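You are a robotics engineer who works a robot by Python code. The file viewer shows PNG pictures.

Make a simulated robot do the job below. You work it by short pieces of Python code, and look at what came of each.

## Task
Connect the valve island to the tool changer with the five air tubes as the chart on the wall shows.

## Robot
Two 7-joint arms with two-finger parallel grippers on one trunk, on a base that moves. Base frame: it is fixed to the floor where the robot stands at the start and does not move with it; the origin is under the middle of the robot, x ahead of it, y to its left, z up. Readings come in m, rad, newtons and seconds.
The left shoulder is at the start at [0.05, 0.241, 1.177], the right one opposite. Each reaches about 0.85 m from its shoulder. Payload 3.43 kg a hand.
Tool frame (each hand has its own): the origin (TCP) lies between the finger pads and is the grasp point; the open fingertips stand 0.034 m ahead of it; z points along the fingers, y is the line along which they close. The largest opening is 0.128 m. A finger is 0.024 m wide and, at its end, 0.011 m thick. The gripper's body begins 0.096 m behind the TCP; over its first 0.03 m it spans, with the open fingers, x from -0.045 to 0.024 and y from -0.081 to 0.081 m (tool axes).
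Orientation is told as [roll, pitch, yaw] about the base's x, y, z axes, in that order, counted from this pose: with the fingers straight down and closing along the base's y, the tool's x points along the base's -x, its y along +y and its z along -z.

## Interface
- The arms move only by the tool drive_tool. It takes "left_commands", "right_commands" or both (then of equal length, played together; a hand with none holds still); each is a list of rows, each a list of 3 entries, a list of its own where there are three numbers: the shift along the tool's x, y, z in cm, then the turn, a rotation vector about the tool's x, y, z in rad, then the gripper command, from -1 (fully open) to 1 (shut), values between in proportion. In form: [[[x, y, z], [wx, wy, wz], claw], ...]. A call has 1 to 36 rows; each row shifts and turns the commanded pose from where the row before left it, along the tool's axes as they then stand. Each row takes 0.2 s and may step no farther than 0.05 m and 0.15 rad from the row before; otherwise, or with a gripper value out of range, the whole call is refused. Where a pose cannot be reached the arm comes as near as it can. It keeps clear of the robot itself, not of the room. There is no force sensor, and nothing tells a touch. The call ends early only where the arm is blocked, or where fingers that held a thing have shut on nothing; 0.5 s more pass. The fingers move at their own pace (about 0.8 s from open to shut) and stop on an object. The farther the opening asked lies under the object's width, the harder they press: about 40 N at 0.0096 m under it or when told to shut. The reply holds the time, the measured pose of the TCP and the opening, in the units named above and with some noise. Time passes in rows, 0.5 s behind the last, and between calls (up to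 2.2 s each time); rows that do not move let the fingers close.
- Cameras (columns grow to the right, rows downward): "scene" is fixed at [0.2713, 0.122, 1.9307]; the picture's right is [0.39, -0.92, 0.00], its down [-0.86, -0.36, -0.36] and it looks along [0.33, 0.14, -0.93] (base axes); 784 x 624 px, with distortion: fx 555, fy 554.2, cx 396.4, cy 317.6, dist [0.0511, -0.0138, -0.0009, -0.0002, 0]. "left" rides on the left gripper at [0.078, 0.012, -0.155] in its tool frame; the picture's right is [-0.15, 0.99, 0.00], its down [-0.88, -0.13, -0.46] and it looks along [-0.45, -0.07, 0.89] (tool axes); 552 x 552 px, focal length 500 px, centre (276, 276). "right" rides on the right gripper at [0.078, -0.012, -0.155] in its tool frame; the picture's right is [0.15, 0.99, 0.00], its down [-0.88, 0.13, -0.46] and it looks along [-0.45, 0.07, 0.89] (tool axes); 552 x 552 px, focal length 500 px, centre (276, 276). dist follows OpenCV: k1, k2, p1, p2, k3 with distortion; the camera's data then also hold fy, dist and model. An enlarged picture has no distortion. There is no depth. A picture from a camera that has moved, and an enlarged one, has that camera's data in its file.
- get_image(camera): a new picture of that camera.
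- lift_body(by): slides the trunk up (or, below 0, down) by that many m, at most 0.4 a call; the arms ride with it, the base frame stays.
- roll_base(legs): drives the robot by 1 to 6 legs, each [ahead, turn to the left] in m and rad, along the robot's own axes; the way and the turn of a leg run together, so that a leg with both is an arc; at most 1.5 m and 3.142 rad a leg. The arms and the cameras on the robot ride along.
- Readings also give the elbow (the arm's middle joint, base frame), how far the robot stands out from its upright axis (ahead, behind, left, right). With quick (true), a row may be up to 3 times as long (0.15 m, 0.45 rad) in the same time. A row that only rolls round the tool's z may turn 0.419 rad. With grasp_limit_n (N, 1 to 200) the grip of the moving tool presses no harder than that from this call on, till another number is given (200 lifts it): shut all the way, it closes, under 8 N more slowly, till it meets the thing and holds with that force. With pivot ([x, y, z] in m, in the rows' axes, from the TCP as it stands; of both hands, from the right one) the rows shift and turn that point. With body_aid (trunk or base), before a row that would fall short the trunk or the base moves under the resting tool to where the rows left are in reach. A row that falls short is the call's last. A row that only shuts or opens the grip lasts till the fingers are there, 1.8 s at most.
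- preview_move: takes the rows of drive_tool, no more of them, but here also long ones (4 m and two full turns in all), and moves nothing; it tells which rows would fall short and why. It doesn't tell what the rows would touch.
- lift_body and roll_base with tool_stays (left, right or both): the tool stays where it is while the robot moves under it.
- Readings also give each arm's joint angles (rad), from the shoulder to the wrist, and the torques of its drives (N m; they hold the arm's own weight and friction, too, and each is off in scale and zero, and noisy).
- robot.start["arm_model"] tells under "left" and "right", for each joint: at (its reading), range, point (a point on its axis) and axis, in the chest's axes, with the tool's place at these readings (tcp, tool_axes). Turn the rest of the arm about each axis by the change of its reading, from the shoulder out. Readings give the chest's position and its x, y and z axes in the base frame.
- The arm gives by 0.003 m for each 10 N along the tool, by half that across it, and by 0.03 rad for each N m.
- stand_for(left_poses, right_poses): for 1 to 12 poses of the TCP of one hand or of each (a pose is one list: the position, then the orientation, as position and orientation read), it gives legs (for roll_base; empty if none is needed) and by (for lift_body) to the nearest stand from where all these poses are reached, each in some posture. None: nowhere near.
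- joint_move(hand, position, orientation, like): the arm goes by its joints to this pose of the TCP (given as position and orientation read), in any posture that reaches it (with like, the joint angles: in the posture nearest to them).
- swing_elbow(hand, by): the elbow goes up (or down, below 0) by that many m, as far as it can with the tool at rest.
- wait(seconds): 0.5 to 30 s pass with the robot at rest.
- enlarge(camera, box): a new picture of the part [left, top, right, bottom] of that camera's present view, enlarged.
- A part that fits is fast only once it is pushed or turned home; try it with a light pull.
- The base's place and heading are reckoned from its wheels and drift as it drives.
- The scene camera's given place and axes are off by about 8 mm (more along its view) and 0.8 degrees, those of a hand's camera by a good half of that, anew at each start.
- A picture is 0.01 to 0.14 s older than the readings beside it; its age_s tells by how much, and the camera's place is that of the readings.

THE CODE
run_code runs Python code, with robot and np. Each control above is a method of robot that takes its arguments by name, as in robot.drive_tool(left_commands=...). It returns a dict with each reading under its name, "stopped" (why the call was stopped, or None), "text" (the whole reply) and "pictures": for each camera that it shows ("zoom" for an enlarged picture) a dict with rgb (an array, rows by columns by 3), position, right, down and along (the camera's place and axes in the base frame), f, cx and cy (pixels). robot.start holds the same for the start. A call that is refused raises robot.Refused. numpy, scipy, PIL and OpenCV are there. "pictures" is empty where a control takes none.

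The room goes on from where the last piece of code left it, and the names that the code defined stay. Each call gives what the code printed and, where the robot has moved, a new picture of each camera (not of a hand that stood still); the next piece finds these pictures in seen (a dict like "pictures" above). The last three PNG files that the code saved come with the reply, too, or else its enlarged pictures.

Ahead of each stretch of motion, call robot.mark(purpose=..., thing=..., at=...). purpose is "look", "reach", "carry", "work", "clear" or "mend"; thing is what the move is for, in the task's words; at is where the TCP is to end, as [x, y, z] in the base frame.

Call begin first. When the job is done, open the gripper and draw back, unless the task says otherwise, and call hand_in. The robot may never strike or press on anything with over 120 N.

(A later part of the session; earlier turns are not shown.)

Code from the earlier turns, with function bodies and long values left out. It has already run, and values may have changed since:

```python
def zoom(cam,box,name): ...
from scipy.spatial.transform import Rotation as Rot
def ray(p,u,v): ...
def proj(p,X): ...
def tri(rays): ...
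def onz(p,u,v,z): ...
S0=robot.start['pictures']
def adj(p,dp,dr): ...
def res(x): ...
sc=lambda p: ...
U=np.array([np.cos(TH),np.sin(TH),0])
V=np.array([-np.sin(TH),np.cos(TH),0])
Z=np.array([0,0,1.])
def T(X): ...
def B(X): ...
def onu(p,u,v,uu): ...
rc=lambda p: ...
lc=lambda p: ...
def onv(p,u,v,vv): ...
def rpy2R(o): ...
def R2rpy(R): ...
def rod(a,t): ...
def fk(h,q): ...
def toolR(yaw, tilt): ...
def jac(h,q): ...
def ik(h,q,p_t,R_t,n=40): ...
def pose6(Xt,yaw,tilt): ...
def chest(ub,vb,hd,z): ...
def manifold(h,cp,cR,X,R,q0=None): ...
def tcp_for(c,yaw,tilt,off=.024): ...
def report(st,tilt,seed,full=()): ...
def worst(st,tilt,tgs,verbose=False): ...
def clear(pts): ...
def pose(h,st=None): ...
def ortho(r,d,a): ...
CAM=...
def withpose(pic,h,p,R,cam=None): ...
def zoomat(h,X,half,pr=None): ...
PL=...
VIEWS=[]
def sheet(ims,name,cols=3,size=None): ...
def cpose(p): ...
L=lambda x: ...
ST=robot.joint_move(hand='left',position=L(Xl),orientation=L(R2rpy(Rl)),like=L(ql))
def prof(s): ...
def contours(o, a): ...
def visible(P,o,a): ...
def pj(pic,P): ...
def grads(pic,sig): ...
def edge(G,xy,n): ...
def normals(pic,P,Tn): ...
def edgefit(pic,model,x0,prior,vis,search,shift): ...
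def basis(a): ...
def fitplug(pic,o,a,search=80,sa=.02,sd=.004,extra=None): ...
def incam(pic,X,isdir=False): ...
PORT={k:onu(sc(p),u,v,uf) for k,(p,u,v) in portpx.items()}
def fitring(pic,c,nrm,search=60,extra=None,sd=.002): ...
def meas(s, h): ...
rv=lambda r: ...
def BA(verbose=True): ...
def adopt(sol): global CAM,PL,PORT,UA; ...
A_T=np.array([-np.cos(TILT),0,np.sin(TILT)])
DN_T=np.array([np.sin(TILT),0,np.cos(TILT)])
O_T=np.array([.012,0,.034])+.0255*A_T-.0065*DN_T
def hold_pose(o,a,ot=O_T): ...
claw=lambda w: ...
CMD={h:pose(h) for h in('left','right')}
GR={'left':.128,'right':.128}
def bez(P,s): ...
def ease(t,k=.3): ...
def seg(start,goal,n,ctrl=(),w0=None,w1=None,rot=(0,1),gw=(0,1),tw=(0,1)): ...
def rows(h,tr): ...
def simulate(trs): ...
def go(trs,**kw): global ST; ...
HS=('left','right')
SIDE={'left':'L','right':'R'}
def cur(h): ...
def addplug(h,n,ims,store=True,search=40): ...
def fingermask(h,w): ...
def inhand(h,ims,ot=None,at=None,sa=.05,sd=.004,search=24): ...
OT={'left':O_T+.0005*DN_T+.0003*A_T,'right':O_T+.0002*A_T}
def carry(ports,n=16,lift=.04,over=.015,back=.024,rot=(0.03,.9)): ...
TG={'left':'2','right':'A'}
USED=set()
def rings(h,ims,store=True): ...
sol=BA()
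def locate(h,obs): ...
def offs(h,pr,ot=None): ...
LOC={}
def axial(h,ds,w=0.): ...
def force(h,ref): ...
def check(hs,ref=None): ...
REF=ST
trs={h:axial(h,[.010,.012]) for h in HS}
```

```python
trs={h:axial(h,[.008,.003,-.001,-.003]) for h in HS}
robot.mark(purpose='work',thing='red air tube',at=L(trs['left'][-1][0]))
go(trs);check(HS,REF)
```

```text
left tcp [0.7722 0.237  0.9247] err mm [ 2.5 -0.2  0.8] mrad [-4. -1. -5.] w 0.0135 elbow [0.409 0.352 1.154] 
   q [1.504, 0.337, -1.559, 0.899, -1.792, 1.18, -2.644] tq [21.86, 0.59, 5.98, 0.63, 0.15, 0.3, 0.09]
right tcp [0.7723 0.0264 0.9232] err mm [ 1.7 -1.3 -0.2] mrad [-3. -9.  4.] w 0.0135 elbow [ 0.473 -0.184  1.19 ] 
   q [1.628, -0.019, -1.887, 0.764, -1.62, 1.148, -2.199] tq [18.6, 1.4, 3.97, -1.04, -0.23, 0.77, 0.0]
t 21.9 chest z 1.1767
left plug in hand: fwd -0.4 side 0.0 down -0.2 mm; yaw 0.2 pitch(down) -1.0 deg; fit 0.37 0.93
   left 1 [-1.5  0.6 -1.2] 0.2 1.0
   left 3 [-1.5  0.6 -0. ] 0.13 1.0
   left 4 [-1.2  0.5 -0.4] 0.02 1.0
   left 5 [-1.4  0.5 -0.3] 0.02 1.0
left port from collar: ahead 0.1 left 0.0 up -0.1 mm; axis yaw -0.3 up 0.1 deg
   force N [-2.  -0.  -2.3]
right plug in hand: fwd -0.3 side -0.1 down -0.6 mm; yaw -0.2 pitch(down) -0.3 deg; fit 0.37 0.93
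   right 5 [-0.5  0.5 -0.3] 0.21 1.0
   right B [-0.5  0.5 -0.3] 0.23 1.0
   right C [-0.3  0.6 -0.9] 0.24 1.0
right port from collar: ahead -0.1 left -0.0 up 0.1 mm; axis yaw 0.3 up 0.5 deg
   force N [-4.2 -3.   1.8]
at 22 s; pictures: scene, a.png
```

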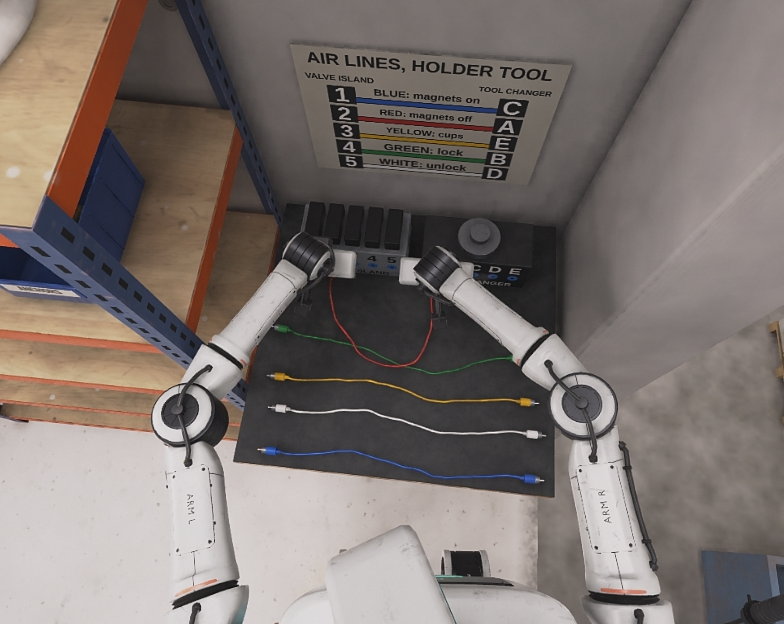

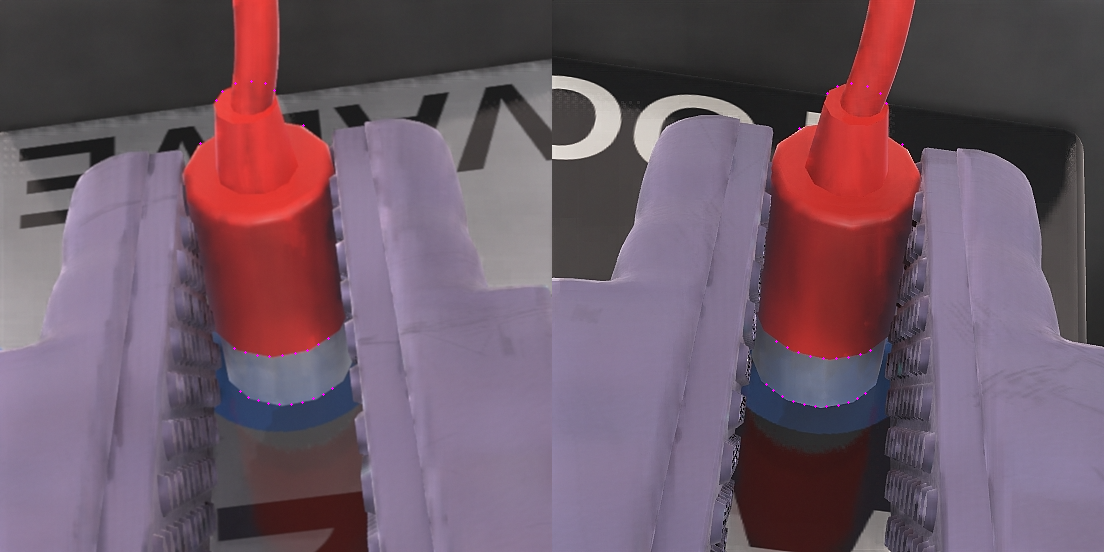

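```python
USED|={'2','A'}
SCP=sol['view'][(0,'scene')]
def scn(pic):
    q=dict(pic);q['position']=SCP[0];q['right'],q['down'],q['along']=SCP[1].T;return q
def szoom(X,hw=65,hh=52):
    u,v=proj(scn(S0['scene']),X)[0];return scn(robot.enlarge(camera='scene',box=[int(u-hw),int(v-hh),int(u+hw),int(v+hh)])['pictures']['zoom'])
def splug(n,ims,update=True,search=60):
    pic=szoom(PL[n][0]-.013*PL[n][1]);o,a,e,fr,im=fitplug(pic,incam(pic,PL[n][0]),incam(pic,PL[n][1],True),search,sa=.1,sd=.001);ims.append(im)
    zz=PL[n][0][2];P=[SCP[0]+d*(zz-SCP[0][2])/d[2] for d in(SCP[1]@o,SCP[1]@(o-.027*a))];a=(P[0]-P[1])/np.linalg.norm(P[0]-P[1])
    print(n,T(P[0]),T(a),'moved',T(P[0]-PL[n][0]),round(e,2),round(fr,2))
    if update and fr>.75:PL[n]=[P[0],a]
ims=[]
splug('gL',ims);splug('gR',ims);sheet(ims,'a.png')
zz=scn(zoom('scene',[255,240,555,480],'b.png'))
for a_ in[(395,366),(360,350),(375,355),(430,373),(470,366),(330,340),(374,380)]:print(a_,T(onz(scn(S0['scene']),*a_,.853)))
```

```text
gL [0.6557 0.3442 0.8571] [0.1718 0.9851 0.    ] moved [ 0.0034 -0.0028  0.    ] 0.32 0.95
gR [ 0.6408 -0.1733  0.8571] [-0.0729 -0.9973  0.    ] moved [-0.0019  0.0032  0.    ] 0.99 0.4
(395, 366) [0.5996 0.0887 0.853 ]
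(360, 350) [0.6256 0.1639 0.853 ]
(375, 355) [0.6183 0.132  0.853 ]
(430, 373) [0.5928 0.0169 0.853 ]
(470, 366) [ 0.6162 -0.0622  0.853 ]
(330, 340) [0.6404 0.2284 0.853 ]
(374, 380) [0.5661 0.1274 0.853 ]
at 22 s; pictures: a.png, b.png
```

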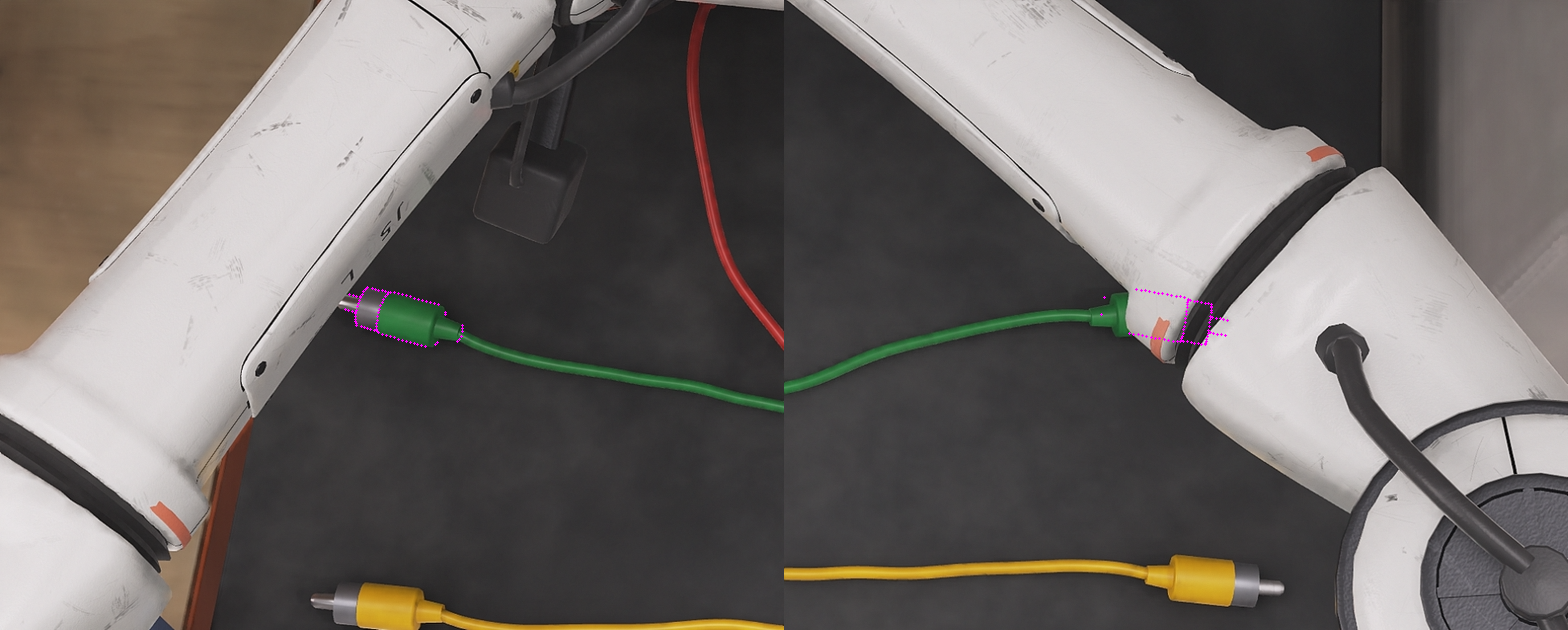

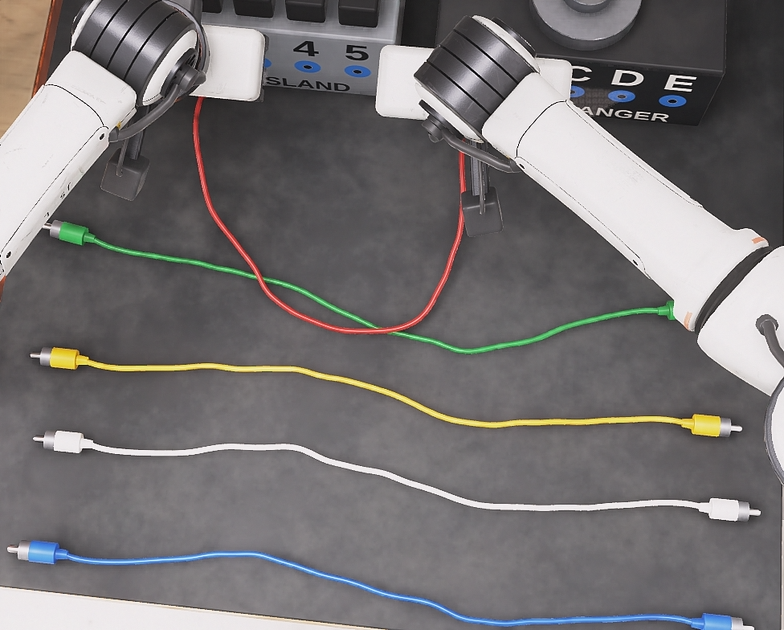

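```python
def release(hs,thing,w=.027):
    trs={}
    for h in hs:
        a=axial(h,[0.])[0];up=(a[0]+.028*Z-.010*UA,a[1])
        trs[h]=[a,(a[0],a[1],w)]+seg(a,up,3,w0=w)
    robot.mark(purpose='clear',thing=thing,at=L(trs[hs[0]][-1][0]));go(trs)
def reach(k,n=16,hov=.03):
    trs={}
    for h in HS:
        p,R=hold_pose(*PL[k+SIDE[h]]);g=(p+hov*Z,R);p0=CMD[h][0];d=(g[0]-p0)@V*V
        trs[h]=seg(CMD[h],g,n,ctrl=[p0+.02*Z-.03*UA+.2*d,g[0]+.05*Z-.012*PL[k+SIDE[h]][1]],w0=GR[h],w1=.032,gw=(0,.05))
    return trs
release(HS,'red air tube')
ims=[]
for h in HS:ims.append(zoomat(h,PORT[TG[h]]-.012*UA,70,cur(h))['rgb'])
sheet(ims,'a.png')
PL['gR'][0]=PL['gR'][0]+.003*V
trs=reach('g',17);simulate(trs)
```

```text
left tcp [0.7631 0.2368 0.9516] err mm [ 0.3 -0.4 -0.3] mrad [-6.  5. -5.] w 0.0275 elbow [0.405 0.361 1.17 ] 
   q [1.55, 0.368, -1.548, 0.962, -1.775, 1.237, -2.623] tq [24.24, -0.4, 7.32, -0.33, -0.15, -0.23, 0.03]
right tcp [0.7629 0.0268 0.9526] err mm [-0.7 -0.8  1.2] mrad [-3. -9.  4.] w 0.0264 elbow [ 0.474 -0.197  1.21 ] 
   q [1.689, 0.017, -1.873, 0.853, -1.609, 1.194, -2.164] tq [17.48, 0.08, 5.04, -1.64, -0.28, -0.19, -0.09]
t 23.9 chest z 1.1774
left arm clr 0.071 hand clr 0.052 margin 0.35 err 0.0000 q [ 1.53  0.49 -1.64  1.24 -1.92  1.65 -1.1 ] step 1.5 cm 0.117 rad
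right arm clr 0.113 hand clr 0.096 margin 0.40 err 0.0001 q [ 1.75  0.31 -2.01  1.28 -1.48  1.59 -0.53] step 2.3 cm 0.134 rad
hand gap 0.046
every row is in reach
at 24 s; pictures: scene, right, left, a.png
```

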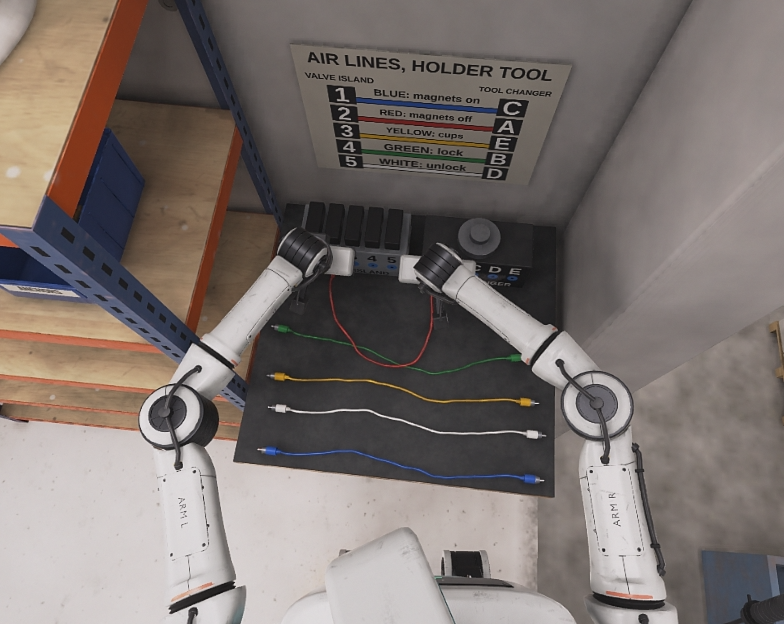

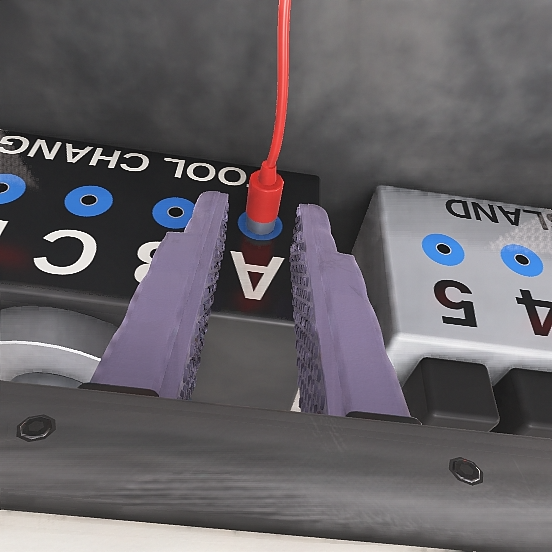

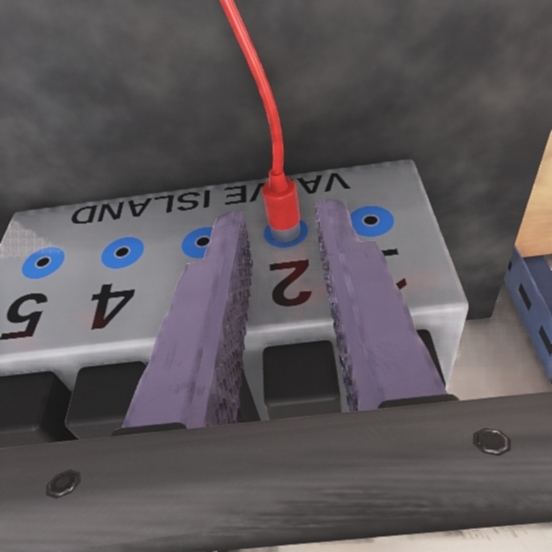

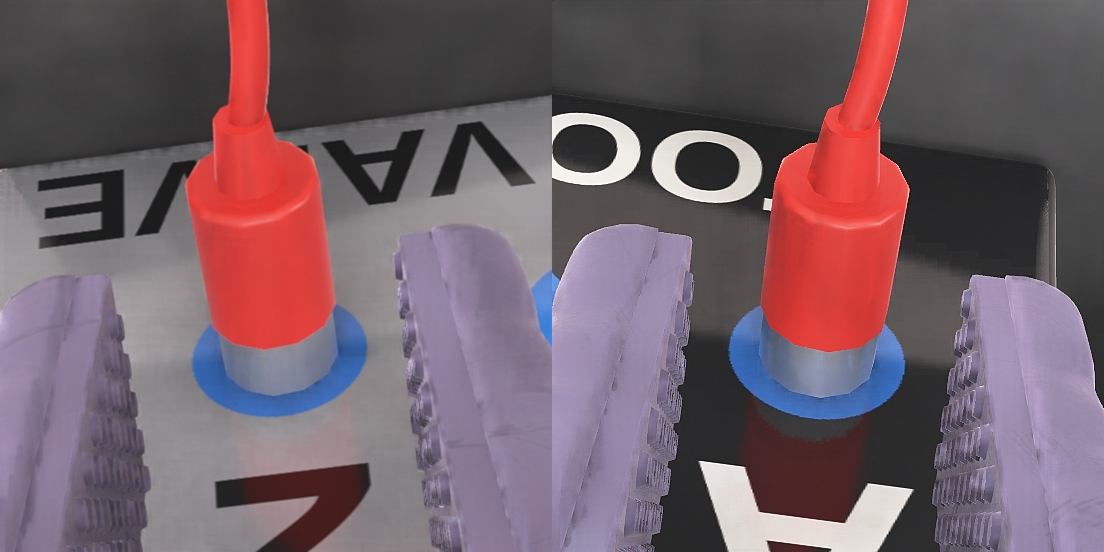

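```python
for v in VIEWS:
    if v['s']>=3:p,R=sol['view'][(v['s'],v['h'])];print(v['s'],v['n'],v['o'][2]/(R.T@(sol['PL'][v['n']][0]-p))[2]) if v['n'][0]=='r' else None
ZP=.8571
def hover_measure(k):
    ims=[]
    for h in HS:
        n=k+SIDE[h];p,R=cur(h);p=.6*p+.4*CMD[h][0];R=Rot.from_matrix([R,CMD[h][1]]).mean([.85,.15]).as_matrix()
        pic=zoomat(h,PL[n][0]-.013*PL[n][1],70,(p,R));q=withpose(pic,h,p,R);cpp,cRR=cpose(q);best=None
        for dy in(0,-.1,.1,-.2,.2):
            r=fitplug(pic,incam(q,PL[n][0])*1.007,incam(q,rv([0,0,dy])@PL[n][1],True),110,sa=.05)
            if best is None or r[3]>best[3]:best=r
            if r[3]>.9:break
        a=cRR@best[1];a[2]=0;a/=np.linalg.norm(a);o=best[0]
        for it in range(2):
            o,ac,e,fr,im=fitplug(pic,o,cRR.T@a,0,sa=.01)
            P=[cpp+d*(ZP-cpp[2])/d[2] for d in(cRR@o,cRR@(o-.027*ac))];a=(P[0]-P[1])/np.linalg.norm(P[0]-P[1])
        ims.append(im);zs=(cpp+cRR@o/1.007)[2]
        print(n,T(P[0]),T(a),'shift mm',np.round(1e3*T(P[0]-PL[n][0]),1),'z by size %.4f'%zs,round(e,2),round(fr,2))
        if fr>.75:PL[n]=[P[0],a];CMD[h]=(p,R)
    sheet(ims,'a.png')
robot.mark(purpose='reach',thing='green air tube',at=L(trs['left'][-1][0]))
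go(trs);hover_measure('g')
```

```text
3 rL 1.0048828199098105
3 rR 1.0077445067506619
4 rL 1.0076095129084324
4 rR 1.0092364213304046
left tcp [0.6525 0.3163 0.9168] err mm [ 1.4 -1.2  0.2] mrad [-7.  1. -0.] w 0.0316 elbow [0.387 0.392 1.163] 
   q [1.525, 0.483, -1.632, 1.227, -1.916, 1.651, -1.101] tq [21.93, 0.69, 7.53, 0.02, -0.34, 0.14, 0.04]
right tcp [ 0.6439 -0.1485  0.9163] err mm [ 0.8 -2.  -0.3] mrad [-0. -1.  7.] w 0.0316 elbow [ 0.47  -0.29   1.223] 
   q [1.754, 0.314, -2.019, 1.285, -1.485, 1.581, -0.538] tq [16.41, 0.7, 5.2, -1.06, -0.37, 0.24, -0.03]
t 27.7 chest z 1.1775
gL [0.655  0.3445 0.8571] [0.1575 0.9875 0.    ] shift mm [-0.7  0.3  0. ] z by size 0.8595 0.29 0.95
gR [ 0.6448 -0.1679  0.8571] [ 0.184  -0.9829  0.    ] shift mm [2.1 5.6 0. ] z by size 0.8577 0.29 0.99
at 28 s; pictures: scene, right, left, a.png
```

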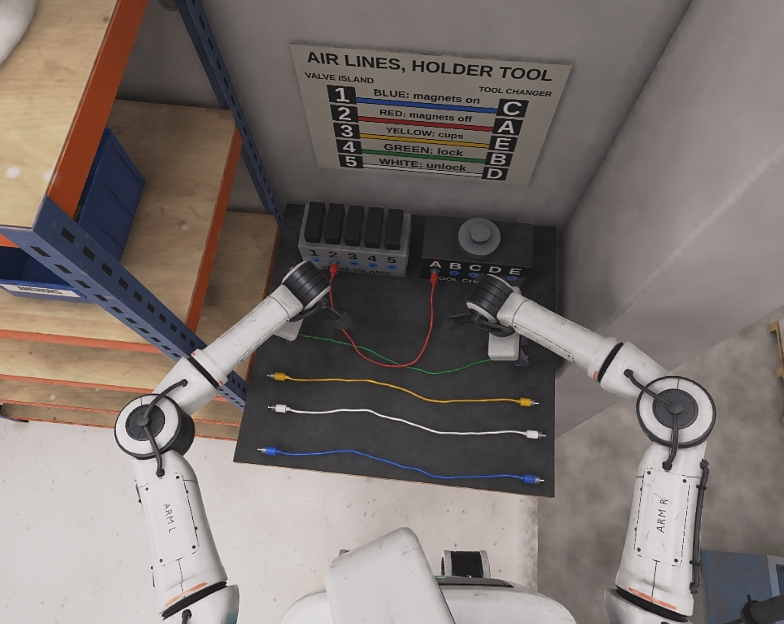

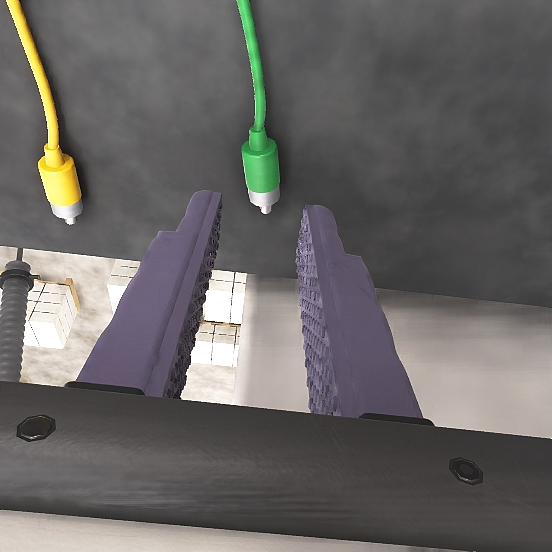

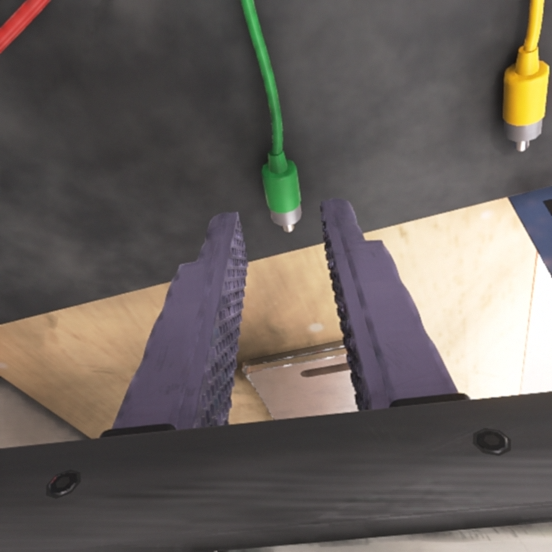

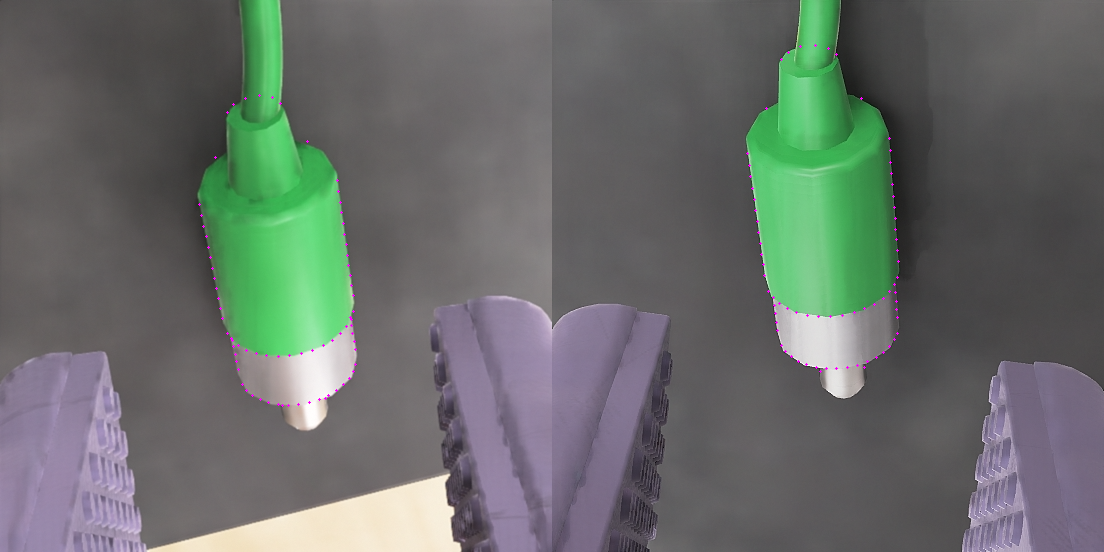

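```python
def grasp(k,thing):
    trs={}
    for h in HS:
        g=hold_pose(*PL[k+SIDE[h]]);trs[h]=seg(CMD[h],g,6,ctrl=[g[0]+.012*Z],w0=.032,rot=(0,.8))+[(*g,0.)]
    robot.mark(purpose='reach',thing=thing,at=L(trs['left'][-1][0]));go(trs);ims=[]
    for h in HS:
        p,R=cur(h);dn=.6*((p+R@O_T)[2]-ZP)-.0002;print('down by kinematics %.1f'%(1e3*dn))
        o,a=inhand(h,[],ot=O_T+dn*DN_T,sa=.005,sd=.0004);c=CAM[h][0];d=o-c;o=c+d*((O_T-c)@DN_T+dn)/(d@DN_T)
        OT[h],a=inhand(h,ims,ot=o,sa=.005,sd=.0001,search=0)
    sheet(ims,'a.png')
grasp('g','green air tube')
```

```text
left tcp [0.6505 0.3187 0.8868] err mm [-0.3  0.9  0.2] mrad [ 3.  1. -5.] w 0.0134 elbow [0.386 0.388 1.148] 
   q [1.48, 0.471, -1.653, 1.206, -1.944, 1.607, -1.08] tq [21.79, 1.15, 7.63, -0.22, -0.33, 0.17, 0.07]
right tcp [ 0.6388 -0.1417  0.8878] err mm [-1.  -0.4  1.2] mrad [ 2. -3. -3.] w 0.0134 elbow [ 0.472 -0.292  1.213] 
   q [1.721, 0.323, -2.044, 1.372, -1.573, 1.496, -0.625] tq [15.62, -0.24, 5.41, -1.32, -0.28, 0.26, -0.04]
t 29.9 chest z 1.1775
down by kinematics 0.2
left plug in hand: fwd -0.3 side -0.0 down 0.8 mm; yaw -0.0 pitch(down) -0.2 deg; fit 0.50 0.89
left plug in hand: fwd -1.0 side 0.0 down 0.2 mm; yaw -0.0 pitch(down) -0.0 deg; fit 0.37 0.78
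down by kinematics 0.4
right plug in hand: fwd 0.2 side -0.0 down 0.5 mm; yaw -0.1 pitch(down) -0.1 deg; fit 0.35 0.89
right plug in hand: fwd 0.1 side -0.0 down 0.4 mm; yaw -0.1 pitch(down) -0.1 deg; fit 0.36 0.86
at 30 s; pictures: scene, right, left, a.png
```

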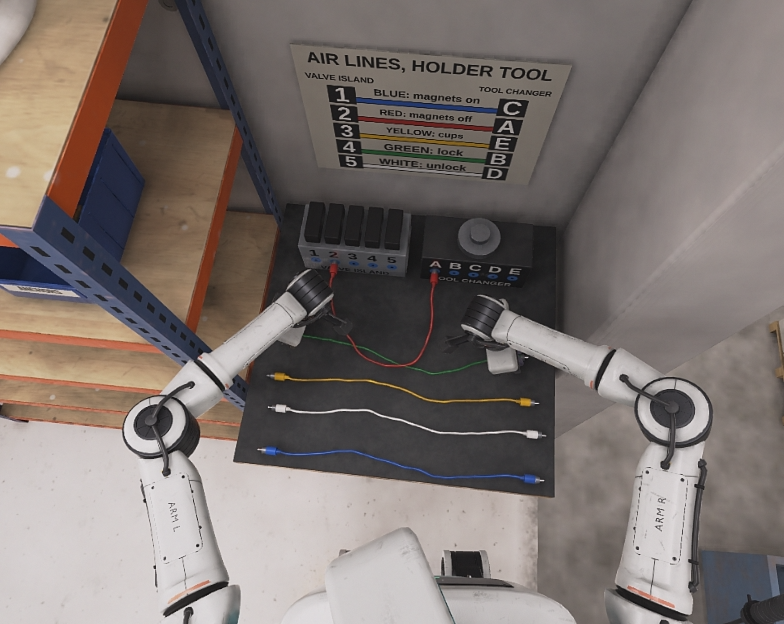

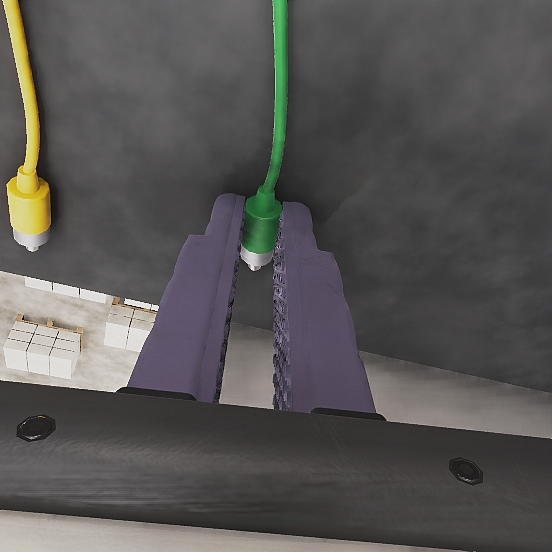

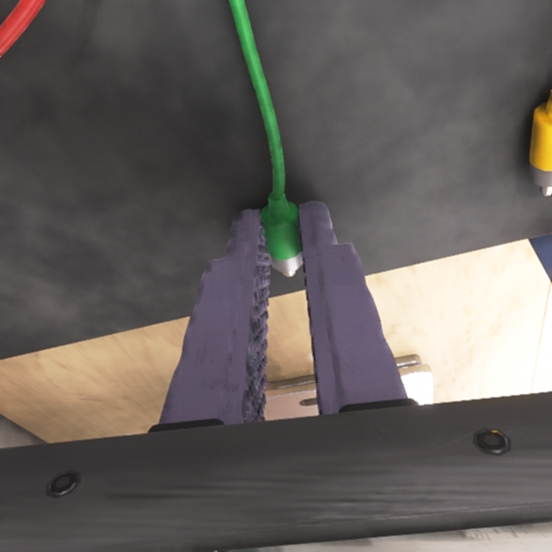

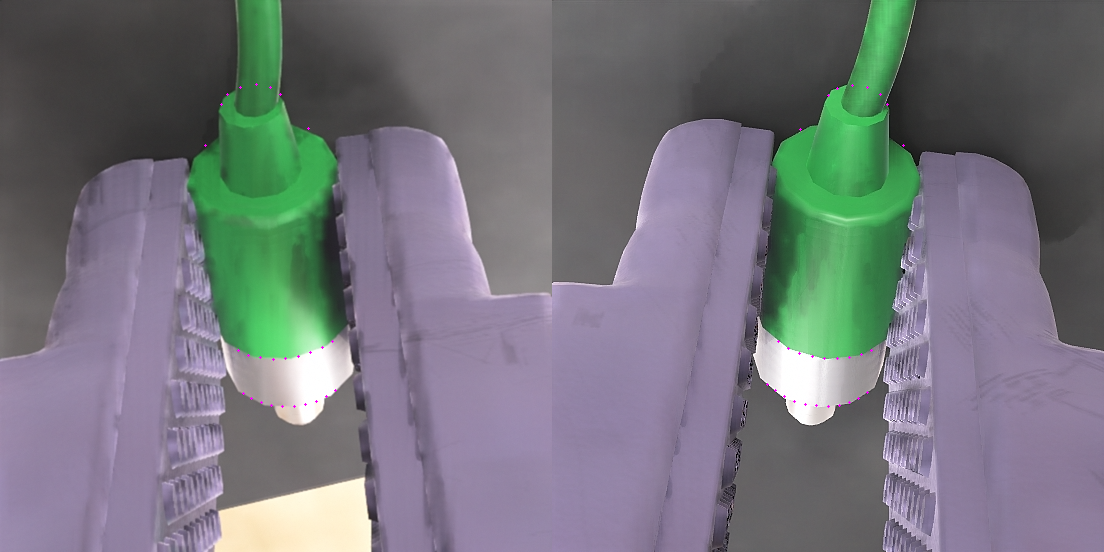

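```python
def carry(ports,n=20,back=.018,up=.07,bk=.05,top=.16,midu=0.,rot=(0.1,.92),mid=.4):
    trs={}
    for h,k in ports.items():
        g=hold_pose(PORT[k]-back*UA,UA,OT[h]);p0=CMD[h][0];d=(g[0]-p0)@V*V;f=(g[0]-p0)@U*U
        trs[h]=seg(CMD[h],g,n,ctrl=[p0+up*Z-bk*U+.03*d,p0+top*Z+mid*d+midu*f,g[0]+.025*Z-.04*UA-.06*d],w0=0.,rot=rot)
    print('tail distance',np.round([np.linalg.norm(a[0]+a[1]@(O_T-.035*A_T)-b[0]-b[1]@(O_T-.035*A_T)) for a,b in zip(trs['left'],trs['right'])],3))
    return trs
TG={'left':'4','right':'B'}
trs=carry(TG,midu=-.2,rot=(.08,.85));simulate(trs)
for i in range(1,20,2):print(T(trs['left'][i][0]),T(trs['right'][i][0]),np.linalg.norm(trs['left'][i][0]+trs['left'][i][1]@CAM['left'][0]-trs['right'][i][0]-trs['right'][i][1]@CAM['right'][0]))
```

```text
tail distance [0.443 0.442 0.44  0.435 0.427 0.413 0.393 0.371 0.345 0.318 0.291 0.263 0.237 0.214 0.195 0.183 0.176 0.172 0.17  0.17 ]
left arm clr 0.072 hand clr 0.061 margin 0.35 err 0.0001 q [ 1.52  0.24 -1.59  0.98 -1.84  1.21 -2.44] step 2.4 cm 0.131 rad
right arm clr 0.120 hand clr 0.101 margin 0.48 err 0.0001 q [ 1.67  0.15 -1.9   1.03 -1.66  1.14 -2.1 ] step 2.3 cm 0.129 rad
hand gap 0.008
every row is in reach
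[0.6463 0.3171 0.8933] [ 0.6353 -0.1408  0.8933] 0.20930845355170674
[0.6359 0.313  0.9137] [ 0.6249 -0.1375  0.9137] 0.20718440647475198
[0.6286 0.2998 0.9449] [ 0.6176 -0.1269  0.945 ] 0.20215131636796307
[0.6345 0.2753 0.9717] [ 0.6242 -0.1073  0.9717] 0.1963355310485613
[0.6532 0.2447 0.9821] [ 0.6447 -0.0827  0.9822] 0.19203374915868598
[0.6808 0.2121 0.9756] [ 0.675  -0.0566  0.9757] 0.1933843317988868
[0.7127 0.1827 0.9563] [ 0.7098 -0.033   0.9564] 0.19600493196650837
[0.7383 0.1647 0.9368] [ 0.7374 -0.0185  0.9369] 0.19215039349406457
[0.7518 0.1584 0.9268] [ 0.7513 -0.0134  0.9269] 0.18431569167495843
[0.7557 0.1572 0.9242] [ 0.7553 -0.0125  0.9243] 0.1822005592576779
at 30 s; pictures: scene
```

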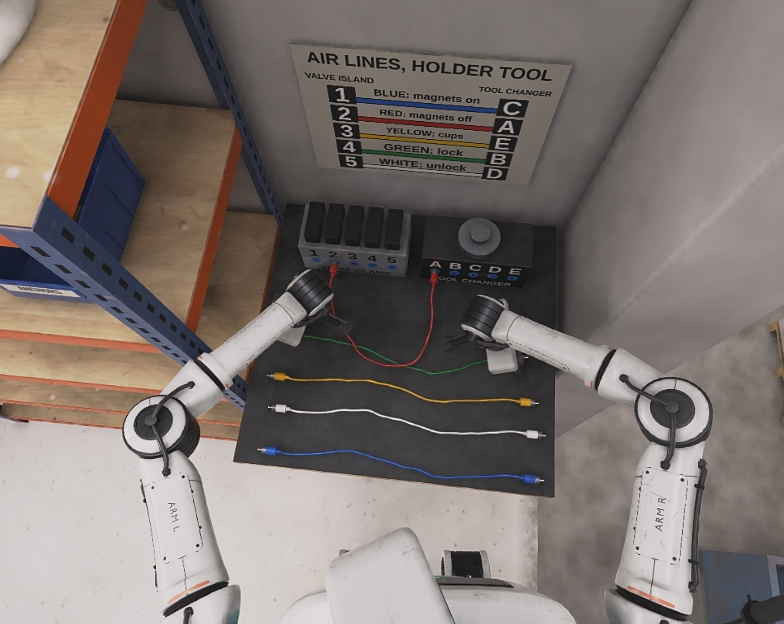

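```python
trs=carry(TG,back=.015,midu=-.2,rot=(.08,.85))
robot.mark(purpose='carry',thing='green air tube',at=L(trs['left'][-1][0]))
go(trs);check(HS)
```

```text
tail distance [0.443 0.442 0.44  0.435 0.427 0.413 0.393 0.371 0.345 0.318 0.291 0.263 0.237 0.214 0.195 0.183 0.176 0.172 0.17  0.17 ]
left tcp [0.7585 0.156  0.9242] err mm [-0.2 -1.3  0. ] mrad [-3.  4. -2.] w 0.0134 elbow [0.415 0.315 1.159] 
   q [1.513, 0.216, -1.583, 0.948, -1.84, 1.215, -2.461] tq [23.4, -0.18, 7.07, 0.03, -0.26, -0.26, 0.12]
right tcp [ 0.7574 -0.0139  0.9255] err mm [-0.9 -1.4  1.2] mrad [-4. -6. -5.] w 0.0134 elbow [ 0.478 -0.236  1.202] 
   q [1.67, 0.155, -1.899, 1.026, -1.665, 1.141, -2.098] tq [17.41, 0.01, 5.32, -1.17, -0.47, -0.35, -0.01]
t 34.2 chest z 1.1778
left plug in hand: fwd -0.8 side -0.0 down 0.5 mm; yaw -0.1 pitch(down) -0.1 deg; fit 0.42 0.81
   left 3 [-1.6  0.1 -0.2] 0.24 0.95
   left 4 [-1.4  0.1  1.1] 0.23 0.63
   left 5 [-1.5  0.1 -0. ] 0.07 0.78
left port from collar: ahead 15.5 left -0.3 up 0.2 mm; axis yaw -0.0 up -0.2 deg
right plug in hand: fwd 0.2 side -0.0 down 0.5 mm; yaw -0.1 pitch(down) -0.1 deg; fit 0.30 0.89
   right 5 [-0.7  0.5 -0.3] 0.23 1.0
   right C [-0.6  0.6 -0.6] 0.23 0.91
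   right D [-0.3  0.6 -1.1] 0.22 1.0
right port from collar: ahead 15.2 left 1.0 up -0.7 mm; axis yaw -0.3 up 0.4 deg
at 34 s; pictures: scene, right, left, a.png
```

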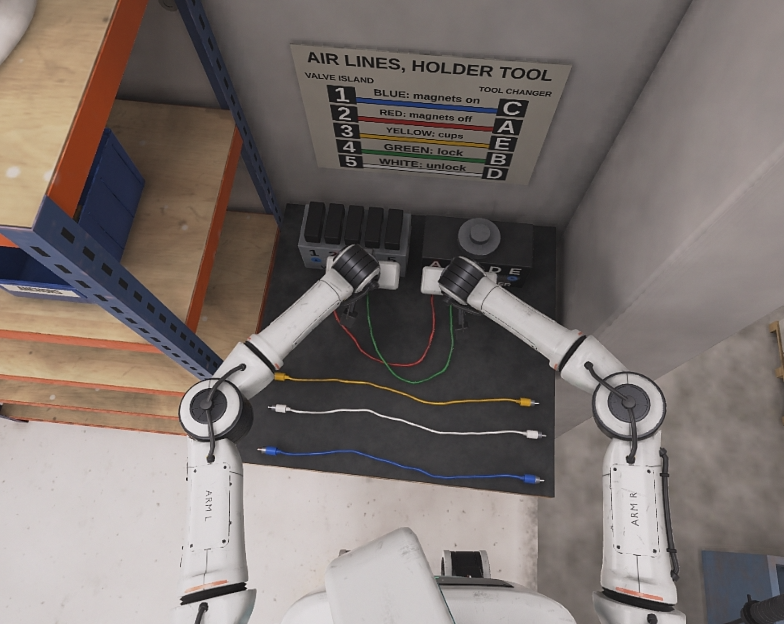

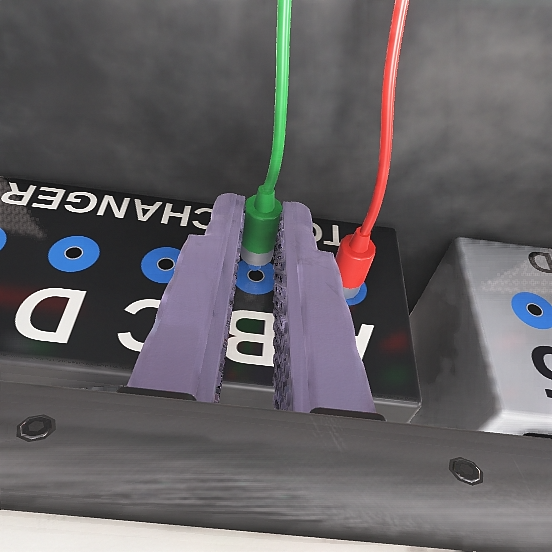

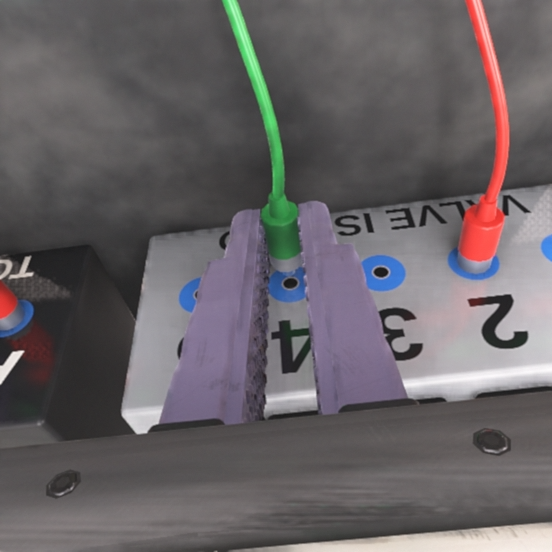

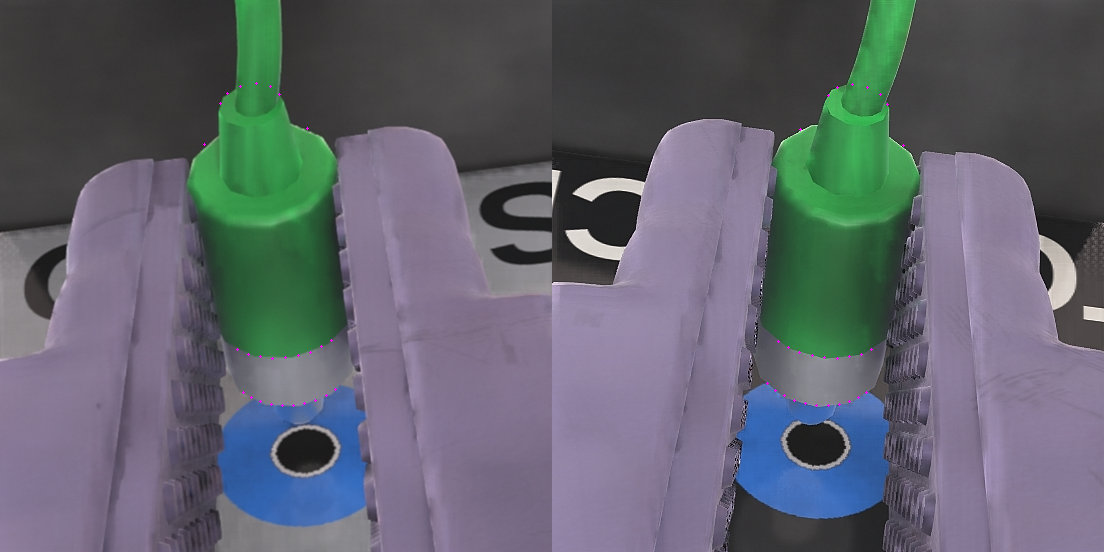

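```python
def gap(h):return (PORT[TG[h]]-LOC[h][0]-LOC[h][1]@OT[h])@UA
def insert(thing,hs=HS):
    global REF
    REF=ST
    for h in hs:CMD[h]=LOC[h]
    trs={h:axial(h,[-.013,-.0105,-.0085,-.006,-.003]) for h in hs}
    robot.mark(purpose='work',thing=thing,at=L(axial(hs[0],[0.])[0][0]))
    go(trs);check(hs,REF)
    if max(gap(h) for h in hs)>.0075:print('NOT ENTERED');return False
    go({h:axial(h,[0,.004,.008,.0105]) for h in hs});check(hs,REF)
    return max(gap(h) for h in hs)<.0009
def pull(thing,hs=HS):
    trs={h:axial(h,[.006,.001,-.003]) for h in hs}
    robot.mark(purpose='work',thing=thing,at=L(trs[hs[0]][-1][0]));go(trs);check(hs,REF)
ok=insert('green air tube');print(ok)
```

```text
left tcp [0.7668 0.1573 0.9254] err mm [-4.   0.   1.2] mrad [3. 4. 3.] w 0.0134 elbow [0.419 0.305 1.16 ] 
   q [1.511, 0.173, -1.578, 0.857, -1.827, 1.21, -2.51] tq [25.59, -0.25, 7.42, -0.11, -0.78, -1.4, 0.1]
right tcp [ 0.7682 -0.0131  0.9249] err mm [-2.1 -0.7  0.6] mrad [-4. 10.  4.] w 0.0134 elbow [ 0.477 -0.225  1.196] 
   q [1.649, 0.115, -1.883, 0.916, -1.632, 1.154, -2.185] tq [19.64, 0.32, 5.41, -2.28, -1.34, -1.64, -0.02]
t 35.5 chest z 1.1763
left plug in hand: fwd -0.9 side -0.0 down 0.3 mm; yaw -0.2 pitch(down) -0.4 deg; fit 0.43 0.74
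   left 3 [-0.5  0.3 -0.5] 0.23 1.0
   left 5 [-0.3  0.3 -0.3] 0.03 0.96
left port from collar: ahead 6.4 left -0.2 up -0.5 mm; axis yaw 0.2 up -0.3 deg
   force N [ 4.7 -0.8  0.6]
right plug in hand: fwd 0.2 side -0.0 down 0.5 mm; yaw -0.1 pitch(down) -0.1 deg; fit 0.61 0.82
   right C [-0.3  0.8 -0.1] 0.23 1.0
   right D [-0.   0.8 -0.4] 0.24 1.0
right port from collar: ahead 6.0 left -0.1 up -0.5 mm; axis yaw 0.2 up -0.5 deg
   force N [ 6.2  1.8 -0.3]
left tcp [0.7738 0.1572 0.9253] err mm [-10.4  -0.2   1.1] mrad [ 3. 21.  2.] w 0.0134 elbow [0.422 0.286 1.157] 
   q [1.508, 0.112, -1.566, 0.728, -1.801, 1.215, -2.587] tq [30.57, 0.22, 7.48, -2.21, -2.15, -4.24, 0.03]
right tcp [ 0.7725 -0.0122  0.9251] err mm [-11.3   0.2   0.8] mrad [-10.  27.   2.] w 0.0134 elbow [ 0.476 -0.212  1.189] 
   q [1.628, 0.07, -1.868, 0.803, -1.606, 1.173, -2.26] tq [23.34, 0.97, 5.79, -4.87, -2.89, -4.22, -0.17]
t 36.6 chest z 1.1786
left plug in hand: fwd -0.9 side -0.0 down 0.4 mm; yaw -0.1 pitch(down) -0.1 deg; fit 0.28 0.81
   left 3 [-0.6 -0.   0.1] 0.2 1.0
   left 5 [-0.5 -0.   0.1] 0.2 1.0
left port from collar: ahead 0.4 left -0.2 up -0.5 mm; axis yaw 0.1 up -1.2 deg
   force N [17.6 -1.   0.7]
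right plug in hand: fwd 0.1 side -0.0 down 0.6 mm; yaw -0.0 pitch(down) -0.0 deg; fit 0.52 0.86
   right C [ 0.   0.  -0.6] 0.21 1.0
   right D [ 0.3  0.1 -0.7] 0.21 1.0
right port from collar: ahead 0.3 left -0.1 up -0.4 mm; axis yaw 0.1 up -1.5 deg
   force N [18.   4.8 -0.3]
True
at 37 s; pictures: scene, right, left, a.png
```

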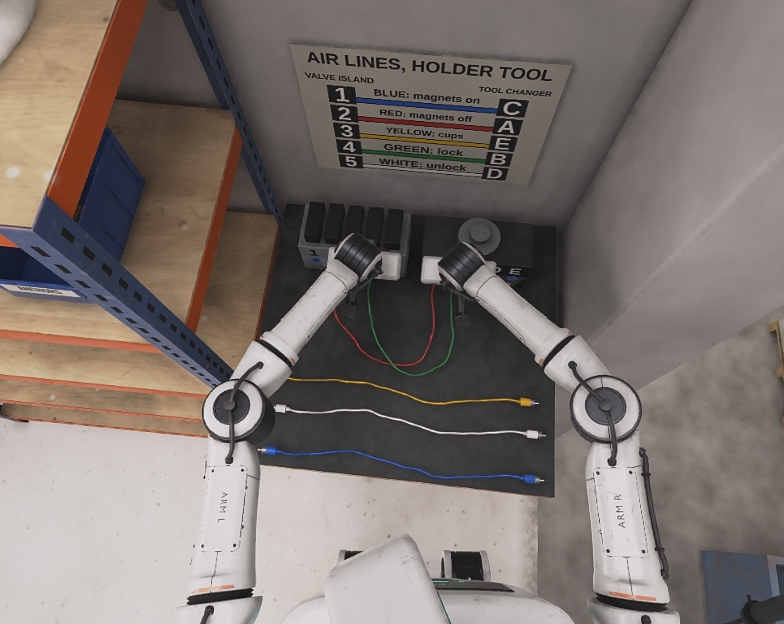

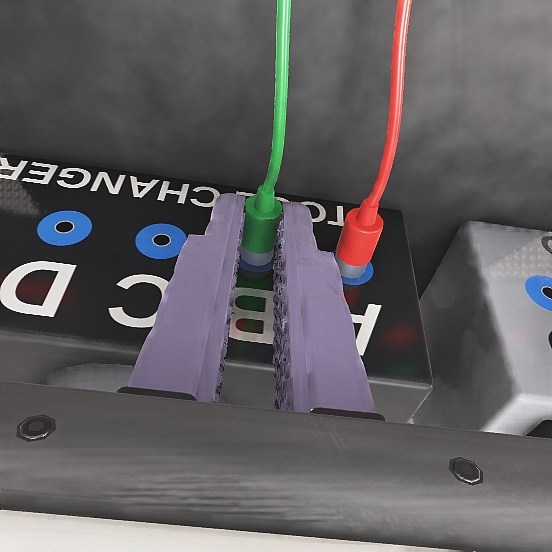

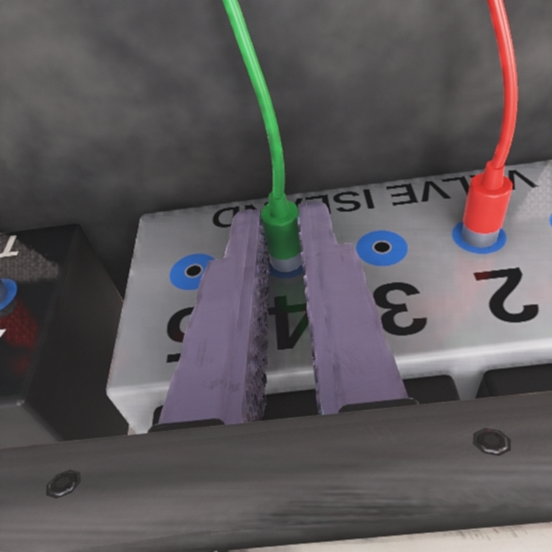

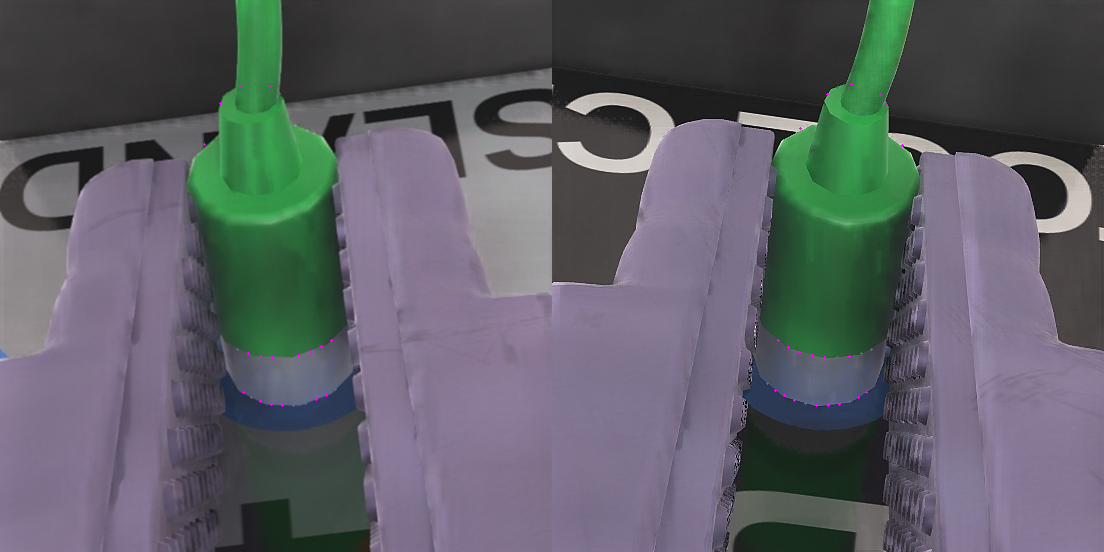

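```python
g0={h:gap(h) for h in HS}
pull('green air tube')
held=all(gap(h)-g0[h]<.0005 for h in HS);print('held',held)
if held:
    USED|=set(TG.values());release(HS,'green air tube',w=.025)
    ims=[zoomat(h,PORT[TG[h]]-.012*UA,70,cur(h))['rgb'] for h in HS];sheet(ims,'a.png')
    ims=[];splug('yL',ims);splug('yR',ims);sheet(ims,'b.png',size=500)
```

```text
left tcp [0.773  0.1563 0.9247] err mm [ 2.3 -1.   0.5] mrad [ 3. -8.  2.] w 0.0134 elbow [0.419 0.303 1.16 ] 
   q [1.511, 0.173, -1.58, 0.855, -1.834, 1.194, -2.508] tq [21.06, -0.11, 5.67, 0.72, 0.21, 0.16, 0.09]
right tcp [ 0.7725 -0.013   0.9242] err mm [ 2.2 -0.6 -0.1] mrad [-3. -3.  4.] w 0.0134 elbow [ 0.478 -0.225  1.195] 
   q [1.649, 0.115, -1.883, 0.915, -1.644, 1.143, -2.182] tq [17.35, -0.78, 5.52, -0.46, 0.35, -0.01, -0.13]
t 37.5 chest z 1.1762
left plug in hand: fwd -0.9 side 0.0 down 0.2 mm; yaw -0.0 pitch(down) -0.7 deg; fit 0.45 0.85
   left 3 [-1.   0.5 -0.2] 0.23 1.0
   left 5 [-0.8  0.4 -0.2] 0.02 1.0
left port from collar: ahead 0.6 left -0.2 up -0.4 mm; axis yaw 0.1 up 0.5 deg
   force N [-0.8 -0.6 -3.9]
right plug in hand: fwd 0.1 side -0.0 down 0.5 mm; yaw 0.0 pitch(down) -0.1 deg; fit 0.46 0.86
   right C [0.4 0.4 0.1] 0.23 1.0
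   right D [ 0.6  0.4 -0. ] 0.21 1.0
right port from collar: ahead 0.3 left -0.1 up -0.3 mm; axis yaw 0.2 up 0.2 deg
   force N [-3.8  0.6  0.6]
held True
left tcp [0.7632 0.158  0.9507] err mm [-0.5  0.8 -1.5] mrad [ 2. -0. -1.] w 0.0255 elbow [0.42  0.313 1.172] 
   q [1.557, 0.202, -1.566, 0.918, -1.812, 1.253, -2.489] tq [23.71, -0.31, 7.19, -0.44, -0.16, -0.23, 0.05]
right tcp [ 0.7642 -0.0134  0.9539] err mm [ 0.8 -0.9  1.6] mrad [-0.  4.  1.] w 0.0248 elbow [ 0.475 -0.236  1.214] 
   q [1.702, 0.143, -1.864, 0.977, -1.625, 1.192, -2.161] tq [17.31, -0.23, 5.32, -1.54, -0.28, -0.2, -0.12]
t 39.3 chest z 1.1776
yL [0.5519 0.3328 0.8571] [0.0018 1.     0.    ] moved [ 0.0001 -0.      0.    ] 0.31 0.7
yR [ 0.5536 -0.191   0.8571] [-0.0039 -1.      0.    ] moved [-0.     -0.0001  0.    ] 0.25 0.89
at 39 s; pictures: scene, right, left, a.png, b.png
```

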